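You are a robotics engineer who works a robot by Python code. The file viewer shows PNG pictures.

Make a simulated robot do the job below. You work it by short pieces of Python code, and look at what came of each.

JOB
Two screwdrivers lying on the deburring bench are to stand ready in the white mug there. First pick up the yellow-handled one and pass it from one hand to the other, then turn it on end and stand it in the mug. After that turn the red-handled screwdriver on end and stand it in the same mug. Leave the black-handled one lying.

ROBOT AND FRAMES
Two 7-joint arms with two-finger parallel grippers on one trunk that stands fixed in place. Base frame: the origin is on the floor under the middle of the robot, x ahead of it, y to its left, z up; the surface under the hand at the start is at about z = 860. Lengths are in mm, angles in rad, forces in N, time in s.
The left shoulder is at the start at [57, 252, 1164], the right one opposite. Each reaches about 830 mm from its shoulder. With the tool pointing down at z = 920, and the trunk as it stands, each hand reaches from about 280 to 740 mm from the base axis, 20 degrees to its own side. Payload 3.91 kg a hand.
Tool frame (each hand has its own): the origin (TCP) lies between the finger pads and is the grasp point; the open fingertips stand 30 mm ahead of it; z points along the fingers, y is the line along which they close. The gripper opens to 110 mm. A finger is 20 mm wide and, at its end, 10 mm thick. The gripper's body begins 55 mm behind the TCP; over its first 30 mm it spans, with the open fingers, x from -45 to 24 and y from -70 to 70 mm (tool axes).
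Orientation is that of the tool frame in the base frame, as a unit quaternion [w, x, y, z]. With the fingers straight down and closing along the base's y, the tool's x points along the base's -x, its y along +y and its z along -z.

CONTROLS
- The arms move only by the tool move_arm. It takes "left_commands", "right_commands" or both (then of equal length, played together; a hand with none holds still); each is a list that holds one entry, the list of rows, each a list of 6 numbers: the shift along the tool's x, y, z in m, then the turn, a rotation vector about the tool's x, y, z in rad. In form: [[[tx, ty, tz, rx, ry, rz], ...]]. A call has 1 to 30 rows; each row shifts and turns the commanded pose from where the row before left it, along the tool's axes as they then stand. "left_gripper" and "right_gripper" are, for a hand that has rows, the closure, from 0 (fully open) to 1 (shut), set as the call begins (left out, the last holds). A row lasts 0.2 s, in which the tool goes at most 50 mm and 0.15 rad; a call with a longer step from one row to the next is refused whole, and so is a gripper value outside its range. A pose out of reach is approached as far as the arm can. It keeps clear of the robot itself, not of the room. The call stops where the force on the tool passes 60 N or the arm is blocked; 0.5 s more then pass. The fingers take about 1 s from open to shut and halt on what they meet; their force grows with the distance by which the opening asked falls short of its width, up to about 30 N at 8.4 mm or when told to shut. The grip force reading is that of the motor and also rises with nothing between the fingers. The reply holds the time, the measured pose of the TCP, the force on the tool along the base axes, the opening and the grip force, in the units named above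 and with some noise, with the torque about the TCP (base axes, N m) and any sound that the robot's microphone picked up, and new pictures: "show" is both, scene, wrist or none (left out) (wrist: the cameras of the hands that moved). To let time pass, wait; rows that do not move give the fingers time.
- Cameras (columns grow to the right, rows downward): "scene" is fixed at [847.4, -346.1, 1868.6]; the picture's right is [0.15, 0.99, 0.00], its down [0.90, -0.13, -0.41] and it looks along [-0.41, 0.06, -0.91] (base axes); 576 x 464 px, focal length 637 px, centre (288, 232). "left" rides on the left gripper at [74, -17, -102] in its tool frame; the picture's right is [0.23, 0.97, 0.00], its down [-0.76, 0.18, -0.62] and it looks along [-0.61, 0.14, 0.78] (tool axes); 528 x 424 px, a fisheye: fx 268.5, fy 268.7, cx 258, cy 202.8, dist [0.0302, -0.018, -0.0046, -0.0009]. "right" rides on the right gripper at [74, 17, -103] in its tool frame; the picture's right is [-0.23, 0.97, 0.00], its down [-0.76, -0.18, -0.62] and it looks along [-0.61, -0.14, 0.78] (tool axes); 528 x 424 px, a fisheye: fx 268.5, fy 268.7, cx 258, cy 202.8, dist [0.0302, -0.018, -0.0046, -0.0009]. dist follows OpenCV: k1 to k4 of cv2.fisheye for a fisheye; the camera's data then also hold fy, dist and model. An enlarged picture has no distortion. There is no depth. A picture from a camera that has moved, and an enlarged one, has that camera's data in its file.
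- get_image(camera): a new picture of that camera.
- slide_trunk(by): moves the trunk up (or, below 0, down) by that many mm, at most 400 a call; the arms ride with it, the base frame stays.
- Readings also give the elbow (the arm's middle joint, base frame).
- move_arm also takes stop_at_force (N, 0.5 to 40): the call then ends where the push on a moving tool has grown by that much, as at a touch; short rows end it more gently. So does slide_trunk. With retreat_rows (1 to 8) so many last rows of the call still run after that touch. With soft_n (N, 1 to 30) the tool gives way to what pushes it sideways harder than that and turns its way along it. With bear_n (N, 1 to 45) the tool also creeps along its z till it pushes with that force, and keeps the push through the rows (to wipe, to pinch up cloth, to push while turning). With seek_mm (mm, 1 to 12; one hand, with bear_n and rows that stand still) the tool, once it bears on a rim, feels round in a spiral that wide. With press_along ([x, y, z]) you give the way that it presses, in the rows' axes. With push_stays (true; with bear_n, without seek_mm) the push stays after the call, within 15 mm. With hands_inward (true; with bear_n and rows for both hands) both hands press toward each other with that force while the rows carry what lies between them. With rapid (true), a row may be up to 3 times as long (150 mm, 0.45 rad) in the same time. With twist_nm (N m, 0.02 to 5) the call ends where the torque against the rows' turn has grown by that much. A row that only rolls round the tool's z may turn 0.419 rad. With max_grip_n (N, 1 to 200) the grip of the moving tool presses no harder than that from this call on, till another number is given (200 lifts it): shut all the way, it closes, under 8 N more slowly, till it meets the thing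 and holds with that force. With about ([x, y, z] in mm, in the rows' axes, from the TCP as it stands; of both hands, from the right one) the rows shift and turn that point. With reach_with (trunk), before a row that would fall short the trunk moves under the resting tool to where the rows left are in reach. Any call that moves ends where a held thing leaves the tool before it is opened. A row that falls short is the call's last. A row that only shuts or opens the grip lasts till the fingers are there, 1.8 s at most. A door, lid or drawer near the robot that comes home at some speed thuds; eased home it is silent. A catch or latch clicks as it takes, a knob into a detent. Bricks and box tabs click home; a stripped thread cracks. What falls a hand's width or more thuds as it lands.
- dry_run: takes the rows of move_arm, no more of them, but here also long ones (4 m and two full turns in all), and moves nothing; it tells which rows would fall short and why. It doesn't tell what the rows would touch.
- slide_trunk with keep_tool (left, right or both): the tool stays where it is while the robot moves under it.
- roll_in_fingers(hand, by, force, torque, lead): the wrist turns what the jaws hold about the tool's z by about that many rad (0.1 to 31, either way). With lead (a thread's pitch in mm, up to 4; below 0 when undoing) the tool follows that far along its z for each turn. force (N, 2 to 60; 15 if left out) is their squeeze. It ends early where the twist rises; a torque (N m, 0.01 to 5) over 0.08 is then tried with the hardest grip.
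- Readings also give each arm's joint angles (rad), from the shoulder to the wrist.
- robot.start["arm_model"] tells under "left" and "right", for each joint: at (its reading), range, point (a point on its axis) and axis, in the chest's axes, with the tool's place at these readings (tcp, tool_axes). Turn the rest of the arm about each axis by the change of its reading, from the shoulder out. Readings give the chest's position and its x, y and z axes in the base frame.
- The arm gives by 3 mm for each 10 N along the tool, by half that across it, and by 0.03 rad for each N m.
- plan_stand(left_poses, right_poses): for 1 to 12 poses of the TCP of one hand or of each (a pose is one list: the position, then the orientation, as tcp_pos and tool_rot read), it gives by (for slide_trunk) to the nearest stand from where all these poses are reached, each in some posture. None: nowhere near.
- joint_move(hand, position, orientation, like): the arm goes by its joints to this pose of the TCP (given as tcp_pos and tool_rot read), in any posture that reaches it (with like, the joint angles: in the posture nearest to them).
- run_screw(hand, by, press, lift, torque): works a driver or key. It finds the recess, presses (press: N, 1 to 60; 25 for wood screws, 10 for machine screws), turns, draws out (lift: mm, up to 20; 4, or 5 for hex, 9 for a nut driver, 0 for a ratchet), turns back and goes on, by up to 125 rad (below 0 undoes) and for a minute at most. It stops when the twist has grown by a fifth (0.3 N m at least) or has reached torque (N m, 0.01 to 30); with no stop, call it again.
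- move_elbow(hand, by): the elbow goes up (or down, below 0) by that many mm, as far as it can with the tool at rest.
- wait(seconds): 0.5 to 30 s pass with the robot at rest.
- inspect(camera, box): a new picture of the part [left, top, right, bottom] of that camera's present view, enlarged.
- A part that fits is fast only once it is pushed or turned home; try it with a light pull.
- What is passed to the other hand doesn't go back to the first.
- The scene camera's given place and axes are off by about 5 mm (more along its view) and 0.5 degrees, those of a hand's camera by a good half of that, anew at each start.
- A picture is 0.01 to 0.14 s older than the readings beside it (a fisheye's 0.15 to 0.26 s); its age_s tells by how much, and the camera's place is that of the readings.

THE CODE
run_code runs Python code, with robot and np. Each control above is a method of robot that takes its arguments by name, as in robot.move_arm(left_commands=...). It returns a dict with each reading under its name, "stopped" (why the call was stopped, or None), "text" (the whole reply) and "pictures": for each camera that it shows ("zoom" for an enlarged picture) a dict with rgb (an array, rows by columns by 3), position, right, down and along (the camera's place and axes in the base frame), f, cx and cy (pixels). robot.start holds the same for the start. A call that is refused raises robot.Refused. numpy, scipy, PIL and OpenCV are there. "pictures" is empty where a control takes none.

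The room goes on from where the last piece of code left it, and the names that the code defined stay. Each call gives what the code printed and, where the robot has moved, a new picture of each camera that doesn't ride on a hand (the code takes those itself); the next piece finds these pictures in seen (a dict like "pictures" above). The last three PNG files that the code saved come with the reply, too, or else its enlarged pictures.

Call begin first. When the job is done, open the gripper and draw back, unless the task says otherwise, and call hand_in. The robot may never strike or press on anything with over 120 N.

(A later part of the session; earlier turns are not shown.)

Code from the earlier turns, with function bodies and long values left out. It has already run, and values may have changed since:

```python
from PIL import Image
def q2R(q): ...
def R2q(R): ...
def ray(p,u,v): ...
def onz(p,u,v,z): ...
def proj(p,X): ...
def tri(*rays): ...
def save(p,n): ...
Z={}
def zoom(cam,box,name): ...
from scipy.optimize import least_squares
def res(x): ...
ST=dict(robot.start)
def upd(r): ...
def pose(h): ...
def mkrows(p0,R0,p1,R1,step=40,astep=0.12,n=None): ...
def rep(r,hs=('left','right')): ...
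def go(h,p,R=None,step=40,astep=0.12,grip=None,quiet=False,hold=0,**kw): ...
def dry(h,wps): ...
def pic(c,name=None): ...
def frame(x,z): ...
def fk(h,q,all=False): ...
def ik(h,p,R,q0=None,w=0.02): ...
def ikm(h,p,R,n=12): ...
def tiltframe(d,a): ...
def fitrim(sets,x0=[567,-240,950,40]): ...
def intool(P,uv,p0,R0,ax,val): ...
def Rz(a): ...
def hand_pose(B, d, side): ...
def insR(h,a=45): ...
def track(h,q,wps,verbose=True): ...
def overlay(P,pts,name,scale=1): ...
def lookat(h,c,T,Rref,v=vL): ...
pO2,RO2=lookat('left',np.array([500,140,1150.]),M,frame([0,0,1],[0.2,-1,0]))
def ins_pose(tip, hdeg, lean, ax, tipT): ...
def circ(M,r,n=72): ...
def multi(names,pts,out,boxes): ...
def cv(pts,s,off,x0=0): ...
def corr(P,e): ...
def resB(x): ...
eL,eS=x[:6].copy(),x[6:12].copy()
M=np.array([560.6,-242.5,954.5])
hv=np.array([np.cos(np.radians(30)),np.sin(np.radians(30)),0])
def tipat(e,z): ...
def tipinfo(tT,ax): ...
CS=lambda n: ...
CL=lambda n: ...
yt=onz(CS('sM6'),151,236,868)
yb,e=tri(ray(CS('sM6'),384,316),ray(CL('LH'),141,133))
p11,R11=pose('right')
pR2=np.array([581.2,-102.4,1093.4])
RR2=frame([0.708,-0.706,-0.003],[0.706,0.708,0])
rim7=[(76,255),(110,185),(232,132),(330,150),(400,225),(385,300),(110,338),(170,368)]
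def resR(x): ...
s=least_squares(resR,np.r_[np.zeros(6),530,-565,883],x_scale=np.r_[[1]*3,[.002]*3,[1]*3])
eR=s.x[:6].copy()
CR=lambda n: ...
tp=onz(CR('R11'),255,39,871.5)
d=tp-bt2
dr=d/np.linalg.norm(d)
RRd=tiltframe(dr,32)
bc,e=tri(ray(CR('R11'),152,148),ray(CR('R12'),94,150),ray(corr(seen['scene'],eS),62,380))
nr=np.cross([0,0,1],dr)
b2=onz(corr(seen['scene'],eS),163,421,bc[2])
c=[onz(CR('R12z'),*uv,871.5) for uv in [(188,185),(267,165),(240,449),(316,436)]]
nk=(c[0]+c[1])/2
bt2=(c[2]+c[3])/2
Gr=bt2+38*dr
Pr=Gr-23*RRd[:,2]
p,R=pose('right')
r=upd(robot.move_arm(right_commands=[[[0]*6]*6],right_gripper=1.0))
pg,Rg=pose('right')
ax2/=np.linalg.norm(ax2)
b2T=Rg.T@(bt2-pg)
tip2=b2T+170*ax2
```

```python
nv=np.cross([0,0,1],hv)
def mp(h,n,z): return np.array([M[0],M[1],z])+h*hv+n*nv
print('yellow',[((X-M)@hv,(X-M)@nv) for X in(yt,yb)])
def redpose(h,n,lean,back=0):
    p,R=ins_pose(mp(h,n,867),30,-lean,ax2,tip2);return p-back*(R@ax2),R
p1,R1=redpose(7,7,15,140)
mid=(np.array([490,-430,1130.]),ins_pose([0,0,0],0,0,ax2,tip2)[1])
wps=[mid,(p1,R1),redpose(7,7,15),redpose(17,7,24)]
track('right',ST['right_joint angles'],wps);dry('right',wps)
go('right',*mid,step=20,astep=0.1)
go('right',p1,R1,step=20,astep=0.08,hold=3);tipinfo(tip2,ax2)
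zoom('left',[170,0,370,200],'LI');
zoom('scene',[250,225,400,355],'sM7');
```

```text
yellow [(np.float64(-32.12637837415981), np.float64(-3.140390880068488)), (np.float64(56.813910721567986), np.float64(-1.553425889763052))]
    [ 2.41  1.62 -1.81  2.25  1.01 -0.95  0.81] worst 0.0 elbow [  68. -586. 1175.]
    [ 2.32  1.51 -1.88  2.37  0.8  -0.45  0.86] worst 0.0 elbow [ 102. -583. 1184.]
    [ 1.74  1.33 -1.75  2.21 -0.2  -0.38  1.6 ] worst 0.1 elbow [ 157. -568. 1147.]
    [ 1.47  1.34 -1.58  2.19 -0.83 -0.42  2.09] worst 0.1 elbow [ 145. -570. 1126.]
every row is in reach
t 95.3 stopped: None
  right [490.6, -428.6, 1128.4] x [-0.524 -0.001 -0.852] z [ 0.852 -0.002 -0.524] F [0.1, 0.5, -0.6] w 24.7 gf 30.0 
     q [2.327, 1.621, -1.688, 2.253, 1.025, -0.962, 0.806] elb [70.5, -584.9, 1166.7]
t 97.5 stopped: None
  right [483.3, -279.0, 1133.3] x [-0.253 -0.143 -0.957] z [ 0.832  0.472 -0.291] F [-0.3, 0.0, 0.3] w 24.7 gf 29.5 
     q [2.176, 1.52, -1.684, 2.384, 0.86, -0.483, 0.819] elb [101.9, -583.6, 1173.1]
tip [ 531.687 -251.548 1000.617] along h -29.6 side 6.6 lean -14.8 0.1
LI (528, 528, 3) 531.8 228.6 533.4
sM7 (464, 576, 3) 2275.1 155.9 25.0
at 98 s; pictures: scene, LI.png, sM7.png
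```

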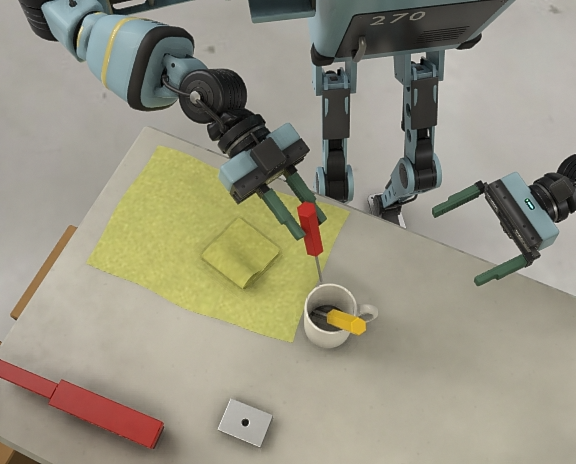

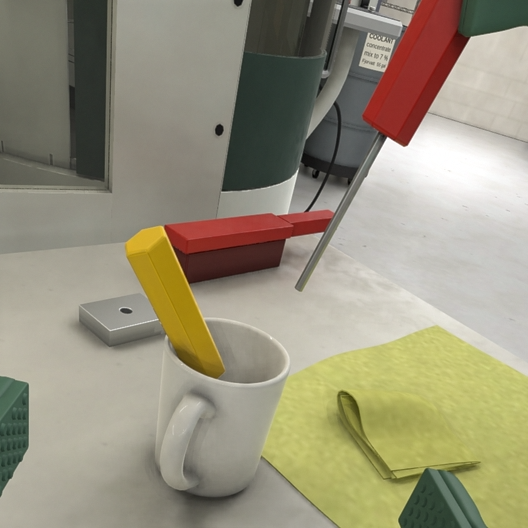

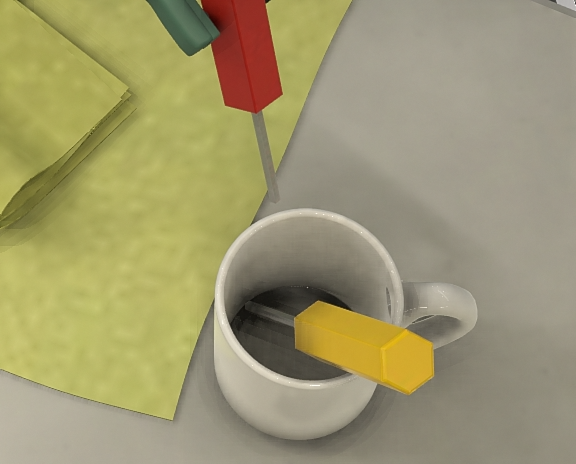

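```python
X,e=tri(ray(CL('LI'),299,290),ray(CS('sM7'),275,201));p,R=pose('right');print(X,e,p+R@tip2,R.T@(X-p),tip2)
if np.linalg.norm(X-(p+R@tip2))<6: tip2=(tip2+2*R.T@(X-p))/3
print(tip2)
go('right',*redpose(7,7,15,105),step=10,hold=1,quiet=True);tipinfo(tip2,ax2)
go('right',*redpose(7,7,15,70),step=5,stop_at_force=2,hold=1);tipinfo(tip2,ax2)
if not ST['stopped']:
    go('right',*redpose(7,7,15,22),step=4,stop_at_force=2,hold=2);tipinfo(tip2,ax2)
zoom('left',[185,20,345,180],'LJ');
zoom('scene',[280,255,385,355],'sM8');
zoom('right',[150,0,370,220],'R17z');
```

```text
[ 530.554 -254.494  997.612] [1.3, 1.3] [ 531.687 -251.548 1000.617] [114.366  -2.004  90.339] [110.782   0.     91.799]
[113.172  -1.336  90.826]
tip [ 539.022 -246.263  969.913] along h -20.6 side 7.5 lean -14.8 -0.2
t 100.8 stopped: None
  right [499.9, -269.2, 1067.1] x [-0.244 -0.148 -0.958] z [ 0.83   0.479 -0.285] F [0.5, -0.7, -1.2] w 24.7 gf 30.2 
     q [1.957, 1.44, -1.7, 2.327, 0.374, -0.4, 1.154] elb [127.4, -575.8, 1161.4]
tip [ 548.319 -243.587  932.718] along h -11.2 side 5.2 lean -15.1 0.3
t 103.8 stopped: None
  right [511.3, -261.1, 1025.4] x [-0.244 -0.138 -0.96 ] z [ 0.83   0.482 -0.28 ] F [0.1, -0.7, -0.3] w 24.7 gf 29.8 
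     q [1.763, 1.372, -1.642, 2.265, 0.059, -0.389, 1.386] elb [148.0, -570.9, 1143.5]
tip [ 559.731 -234.089  891.297] along h 3.5 side 7.7 lean -15.4 -0.2
LJ (528, 528, 3) 705.3 239.6 587.9
sM8 (464, 576, 3) 2957.6 81.5 -106.7
R17z (528, 528, 3) 486.3 258.2 491.3
at 104 s; pictures: scene, LJ.png, sM8.png, R17z.png
```

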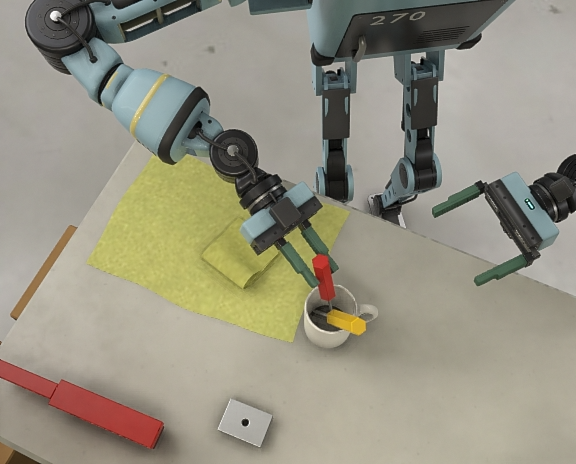

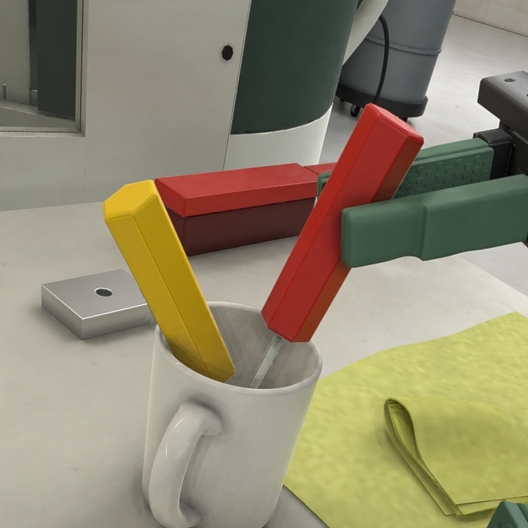

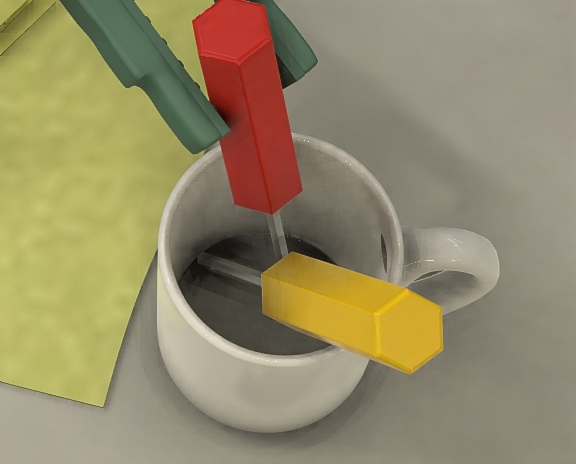

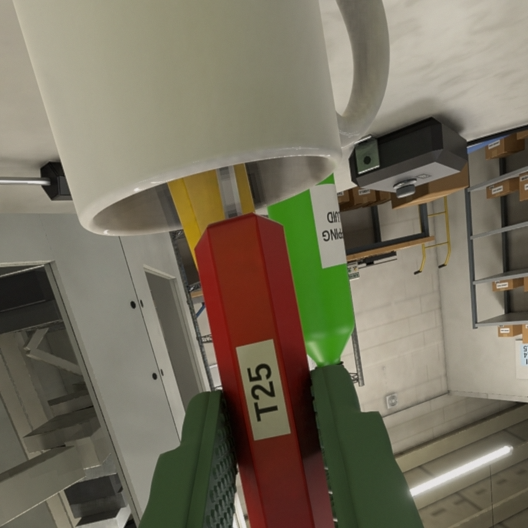

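```python
go('right',*redpose(8,7,15,6),step=2,stop_at_force=2,hold=1,quiet=True);print(ST['stopped']);tipinfo(tip2,ax2)
if not ST['stopped']:
    go('right',*redpose(17,7,22,5),step=2,astep=0.015,stop_at_force=2,hold=2);tipinfo(tip2,ax2)
zoom('left',[185,20,345,180],'LK');
zoom('scene',[280,255,385,355],'sM9');
pic('right','R18');
```

```text
None
tip [ 562.459 -233.262  871.991] along h 6.2 side 7.1 lean -14.8 -0.2
t 108.6 stopped: None
  right [508.5, -261.6, 998.2] x [-0.147 -0.089 -0.985] z [ 0.855  0.489 -0.172] F [0.4, -0.1, -1.3] w 24.7 gf 29.9 
     q [1.464, 1.356, -1.485, 2.229, -0.531, -0.394, 1.831] elb [145.0, -572.2, 1118.1]
tip [ 570.189 -228.372  871.121] along h 15.4 side 7.4 lean -21.8 0.3
LK (528, 528, 3) 705.3 239.6 587.9
sM9 (464, 576, 3) 2957.6 81.5 -106.7
at 109 s; pictures: scene, LK.png, sM9.png, R18.png
```

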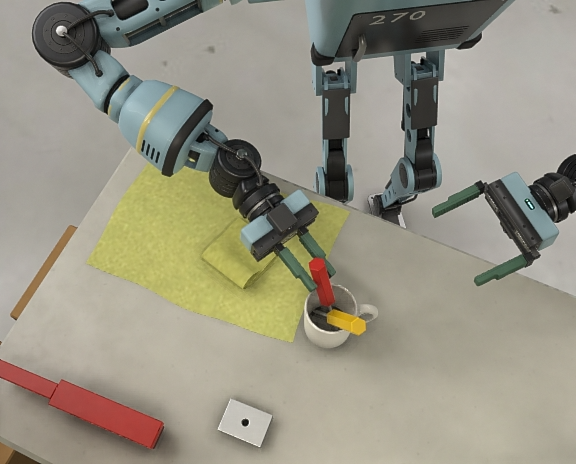

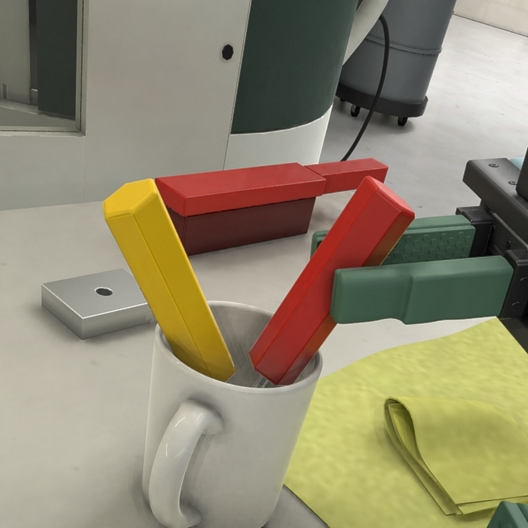

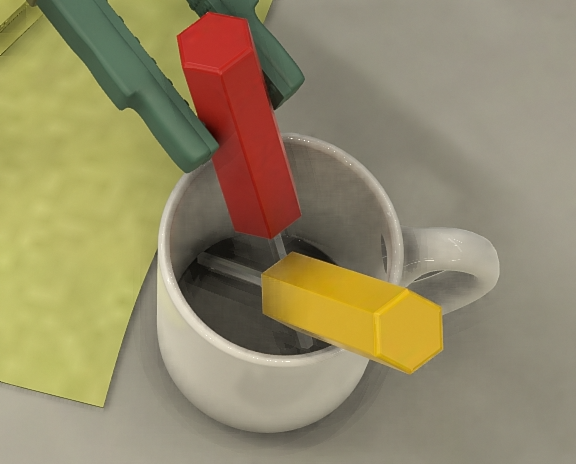

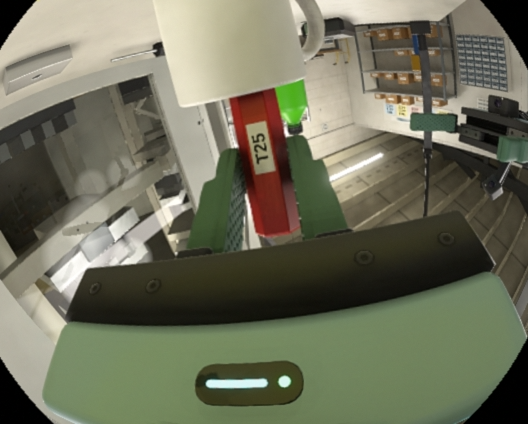

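```python
p,R=pose('right');d=R@ax2
v=d+np.array([0,0,-1.]);v/=np.linalg.norm(v)
go('right',p+9*v,R,step=0.7,stop_at_force=1.5);T=tipinfo(tip2,ax2)
if ST['stopped'] and T[2]<869.5:
    r=upd(robot.move_arm(right_commands=[[[0]*6]*5],right_gripper=1-31/110));rep(r,('right',))
    r=upd(robot.move_arm(right_commands=[[[0]*6]*6],right_gripper=1-56/110));rep(r,('right',))
zoom('left',[185,20,345,180],'LL');
zoom('scene',[280,245,395,355],'sM10');
```

```text
t 110.9 stopped: stopped in row 9 (right hand): the force on the tool changed by as much as was asked; the commanded pose now lies on the row's line, as far along as the tool got
  right [508.1, -261.7, 993.6] x [-0.147 -0.09  -0.985] z [ 0.854  0.49  -0.172] F [0.1, 0.4, 0.0] w 24.7 gf 29.7 
     q [1.449, 1.351, -1.478, 2.222, -0.553, -0.396, 1.847] elb [143.2, -570.1, 1115.5]
tip [ 569.782 -228.539  866.499] along h 14.9 side 7.5 lean -21.8 0.3
t 112.5 stopped: None
  right [508.2, -261.7, 993.7] x [-0.147 -0.089 -0.985] z [ 0.854  0.492 -0.172] F [-0.5, -0.3, 0.3] w 30.5 gf 0.1 
     q [1.449, 1.351, -1.478, 2.222, -0.552, -0.396, 1.847] elb [147.1, -571.3, 1119.9]
t 114.1 stopped: None
  right [508.2, -261.7, 993.7] x [-0.147 -0.089 -0.985] z [ 0.854  0.492 -0.172] F [1.3, -0.8, 0.0] w 55.7 gf 0.0 
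     q [1.449, 1.351, -1.478, 2.222, -0.552, -0.396, 1.847] elb [147.1, -571.3, 1119.9]
LL (528, 528, 3) 705.3 239.6 587.9
sM10 (464, 576, 3) 2688.7 79.2 -54.8
at 114 s; pictures: scene, LL.png, sM10.png
```

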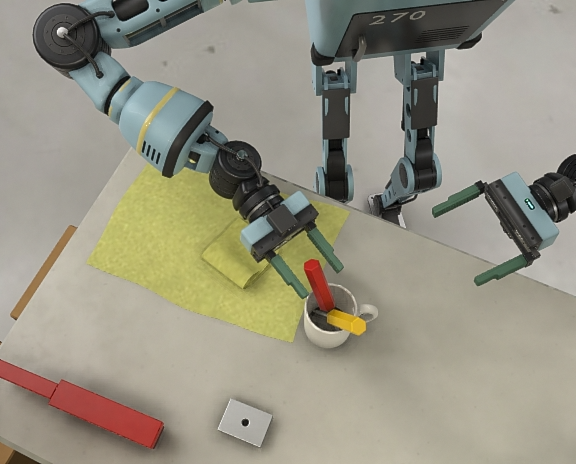

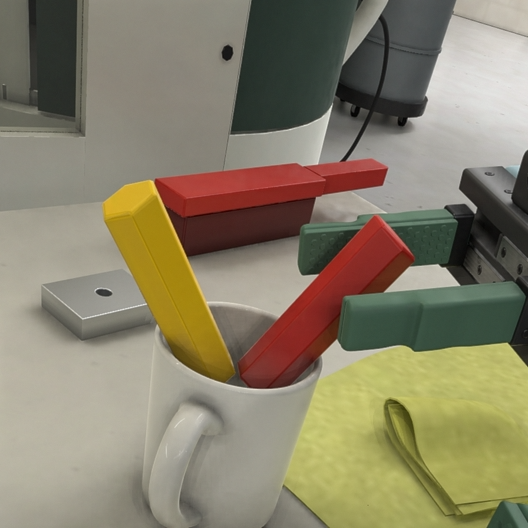

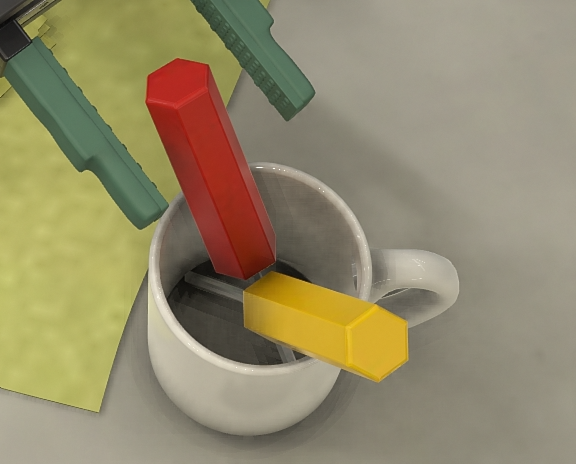

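```python
p,R=pose('right')
w1=p-35*R[:,2]+[0,0,30];w2=np.array([470,-420,1130.]);R2_=insR(15,35)
dry('right',[(w1,R),(w1+[0,-15,80],R),(w2,R2_)])
go('right',w1,R,step=8,quiet=True)
go('right',w1+[0,-15,80],R,step=20,quiet=True)
go('right',w2,R2_,step=25,grip=0.0,hold=2)
A=zoom('scene',[280,245,395,355],'sF1');A2=zoom('left',[185,20,345,180],'LF1')
upd(robot.wait(seconds=10))
Bz=zoom('scene',[280,245,395,355],'sF2');B2=zoom('left',[185,20,345,180],'LF2')
Image.fromarray(np.hstack([A['rgb'],Bz['rgb']])).save('o1.png');Image.fromarray(np.hstack([A2['rgb'],B2['rgb']])).save('o2.png')
pic('left','Lend');
```

```text
every row is in reach
t 119.1 stopped: None
  right [470.4, -421.3, 1130.0] x [-0.551 -0.143 -0.822] z [ 0.794  0.214 -0.57 ] F [0.4, 0.2, 0.0] w 109.8 gf 0.0 
     q [1.684, 1.707, -1.038, 2.199, 1.452, -0.805, 0.354] elb [41.5, -587.2, 1184.2]
sF1 (464, 576, 3) 2688.7 79.2 -54.8
LF1 (528, 528, 3) 705.3 239.6 587.9
sF2 (464, 576, 3) 2688.7 79.2 -54.8
LF2 (528, 528, 3) 705.3 239.6 587.9
at 129 s; pictures: scene, o1.png, o2.png, Lend.png
```

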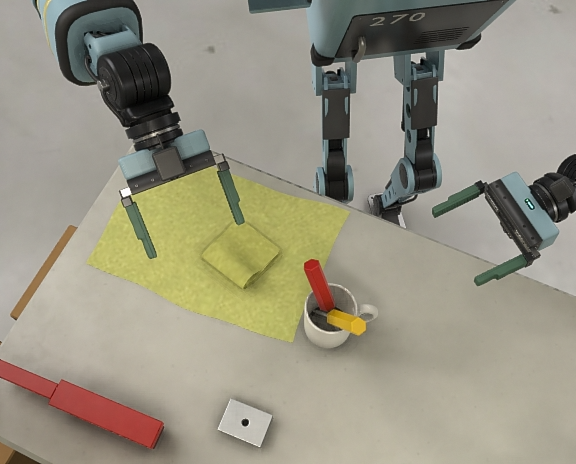

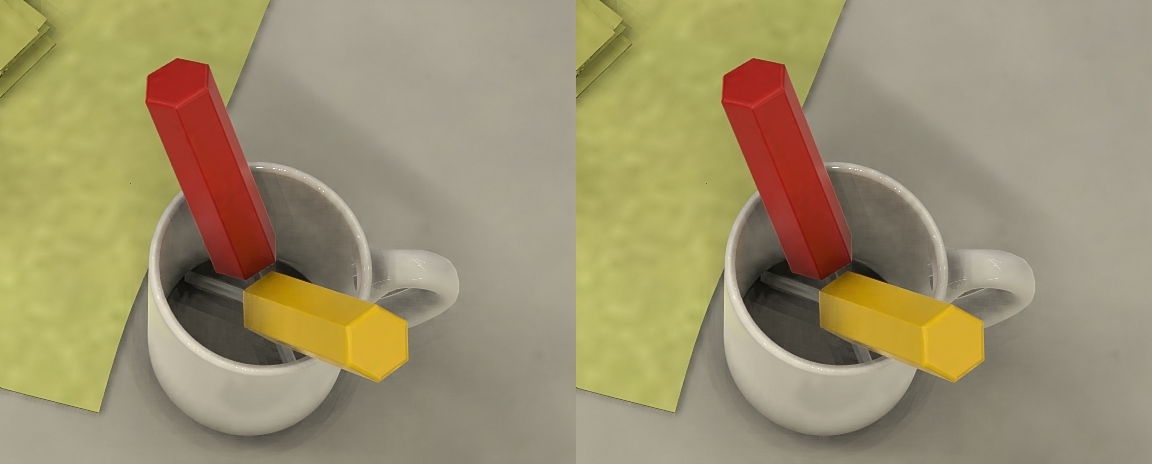

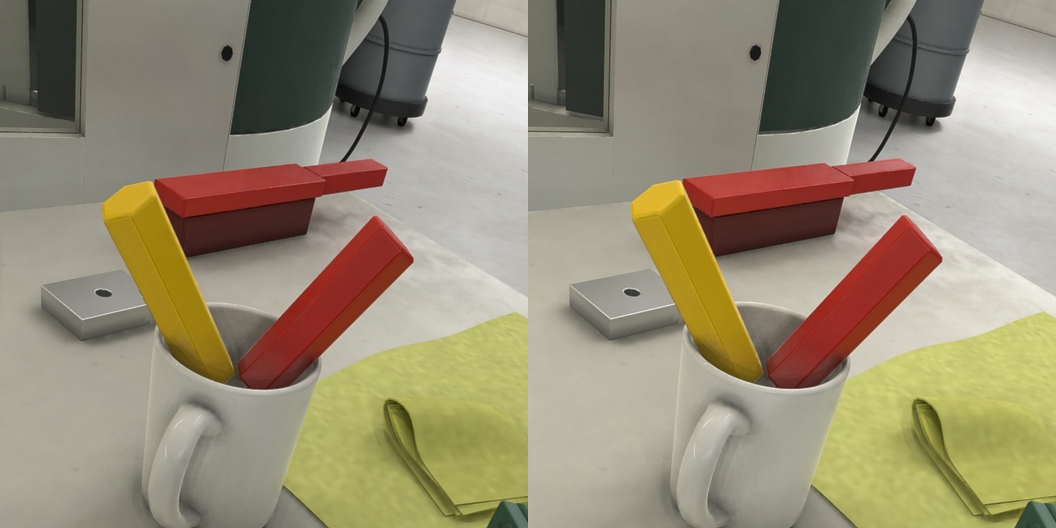

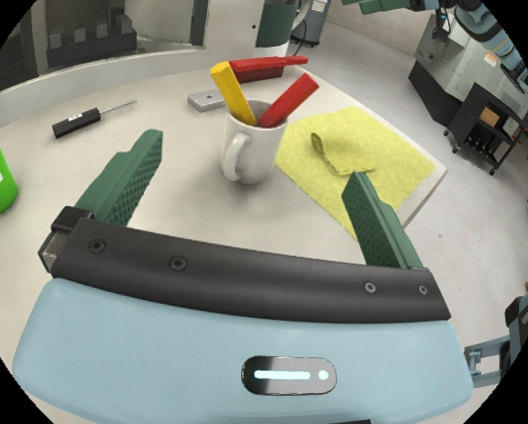

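```python
print('black now',onz(CL('Lend'),55,131,872),onz(CL('Lend'),136,101,872),'before',onz(CL('L1'),137,47,872),onz(CL('L1'),260,13,872))
rbt,e=tri(ray(CS('sF2'),178,82),ray(CL('LF2'),393,240));rtp=onz(CS('sF2'),291,361,870);v=rbt-rtp;print('red butt',rbt,e,'lean',np.degrees(np.arccos(v[2]/np.linalg.norm(v))))
dry('left',[(pO2+[-20,40,20],RO2)])
go('left',pO2+[-20,40,20],RO2,step=25,hold=2)
pic('left','Lend2');rep(ST)
```

```text
black now [ 889.583 -163.764  872.   ] [ 814.56  -310.656  872.   ] before [ 893.599 -161.938  872.   ] [ 818.481 -313.153  872.   ]
red butt [ 508.582 -265.878 1011.598] [0.3, 0.3] lean 28.226085089904167
every row is in reach
t 130.9 stopped: None
  left [487.2, 87.2, 1081.2] x [ 0.014 -0.148  0.989] z [ 0.227 -0.963 -0.147] F [0.3, 0.2, 0.6] w 109.7 gf 0.1 
     q [2.299, 0.929, -2.135, 2.021, -2.527, -0.361, 0.894] elb [271.4, 503.1, 1217.5]
t 130.9 stopped: None
  left [487.2, 87.2, 1081.2] x [ 0.014 -0.148  0.989] z [ 0.227 -0.963 -0.147] F [0.3, 0.2, 0.6] w 109.7 gf 0.1 
     q [2.299, 0.929, -2.135, 2.021, -2.527, -0.361, 0.894] elb [271.4, 503.1, 1217.5]
  right [470.9, -421.2, 1130.8] x [-0.552 -0.141 -0.822] z [ 0.794  0.213 -0.569] F [-0.3, -0.5, -0.5] w 109.8 gf 0.0 
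     q [1.684, 1.707, -1.04, 2.199, 1.45, -0.805, 0.356] elb [41.5, -587.2, 1184.2]
at 131 s; pictures: scene, Lend2.png
```

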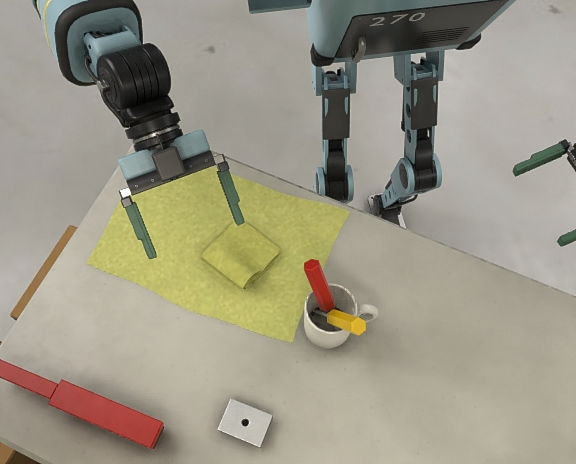

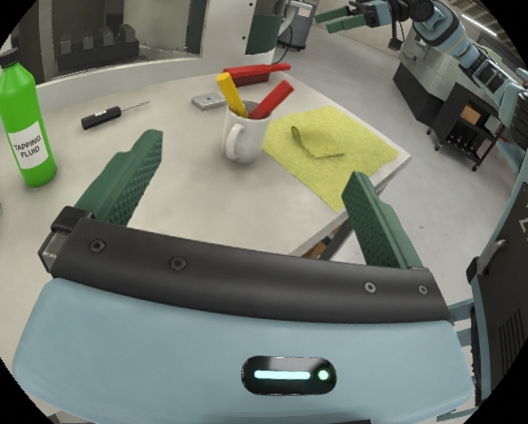

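Request:
hand_in()

```text
Handed in.
```

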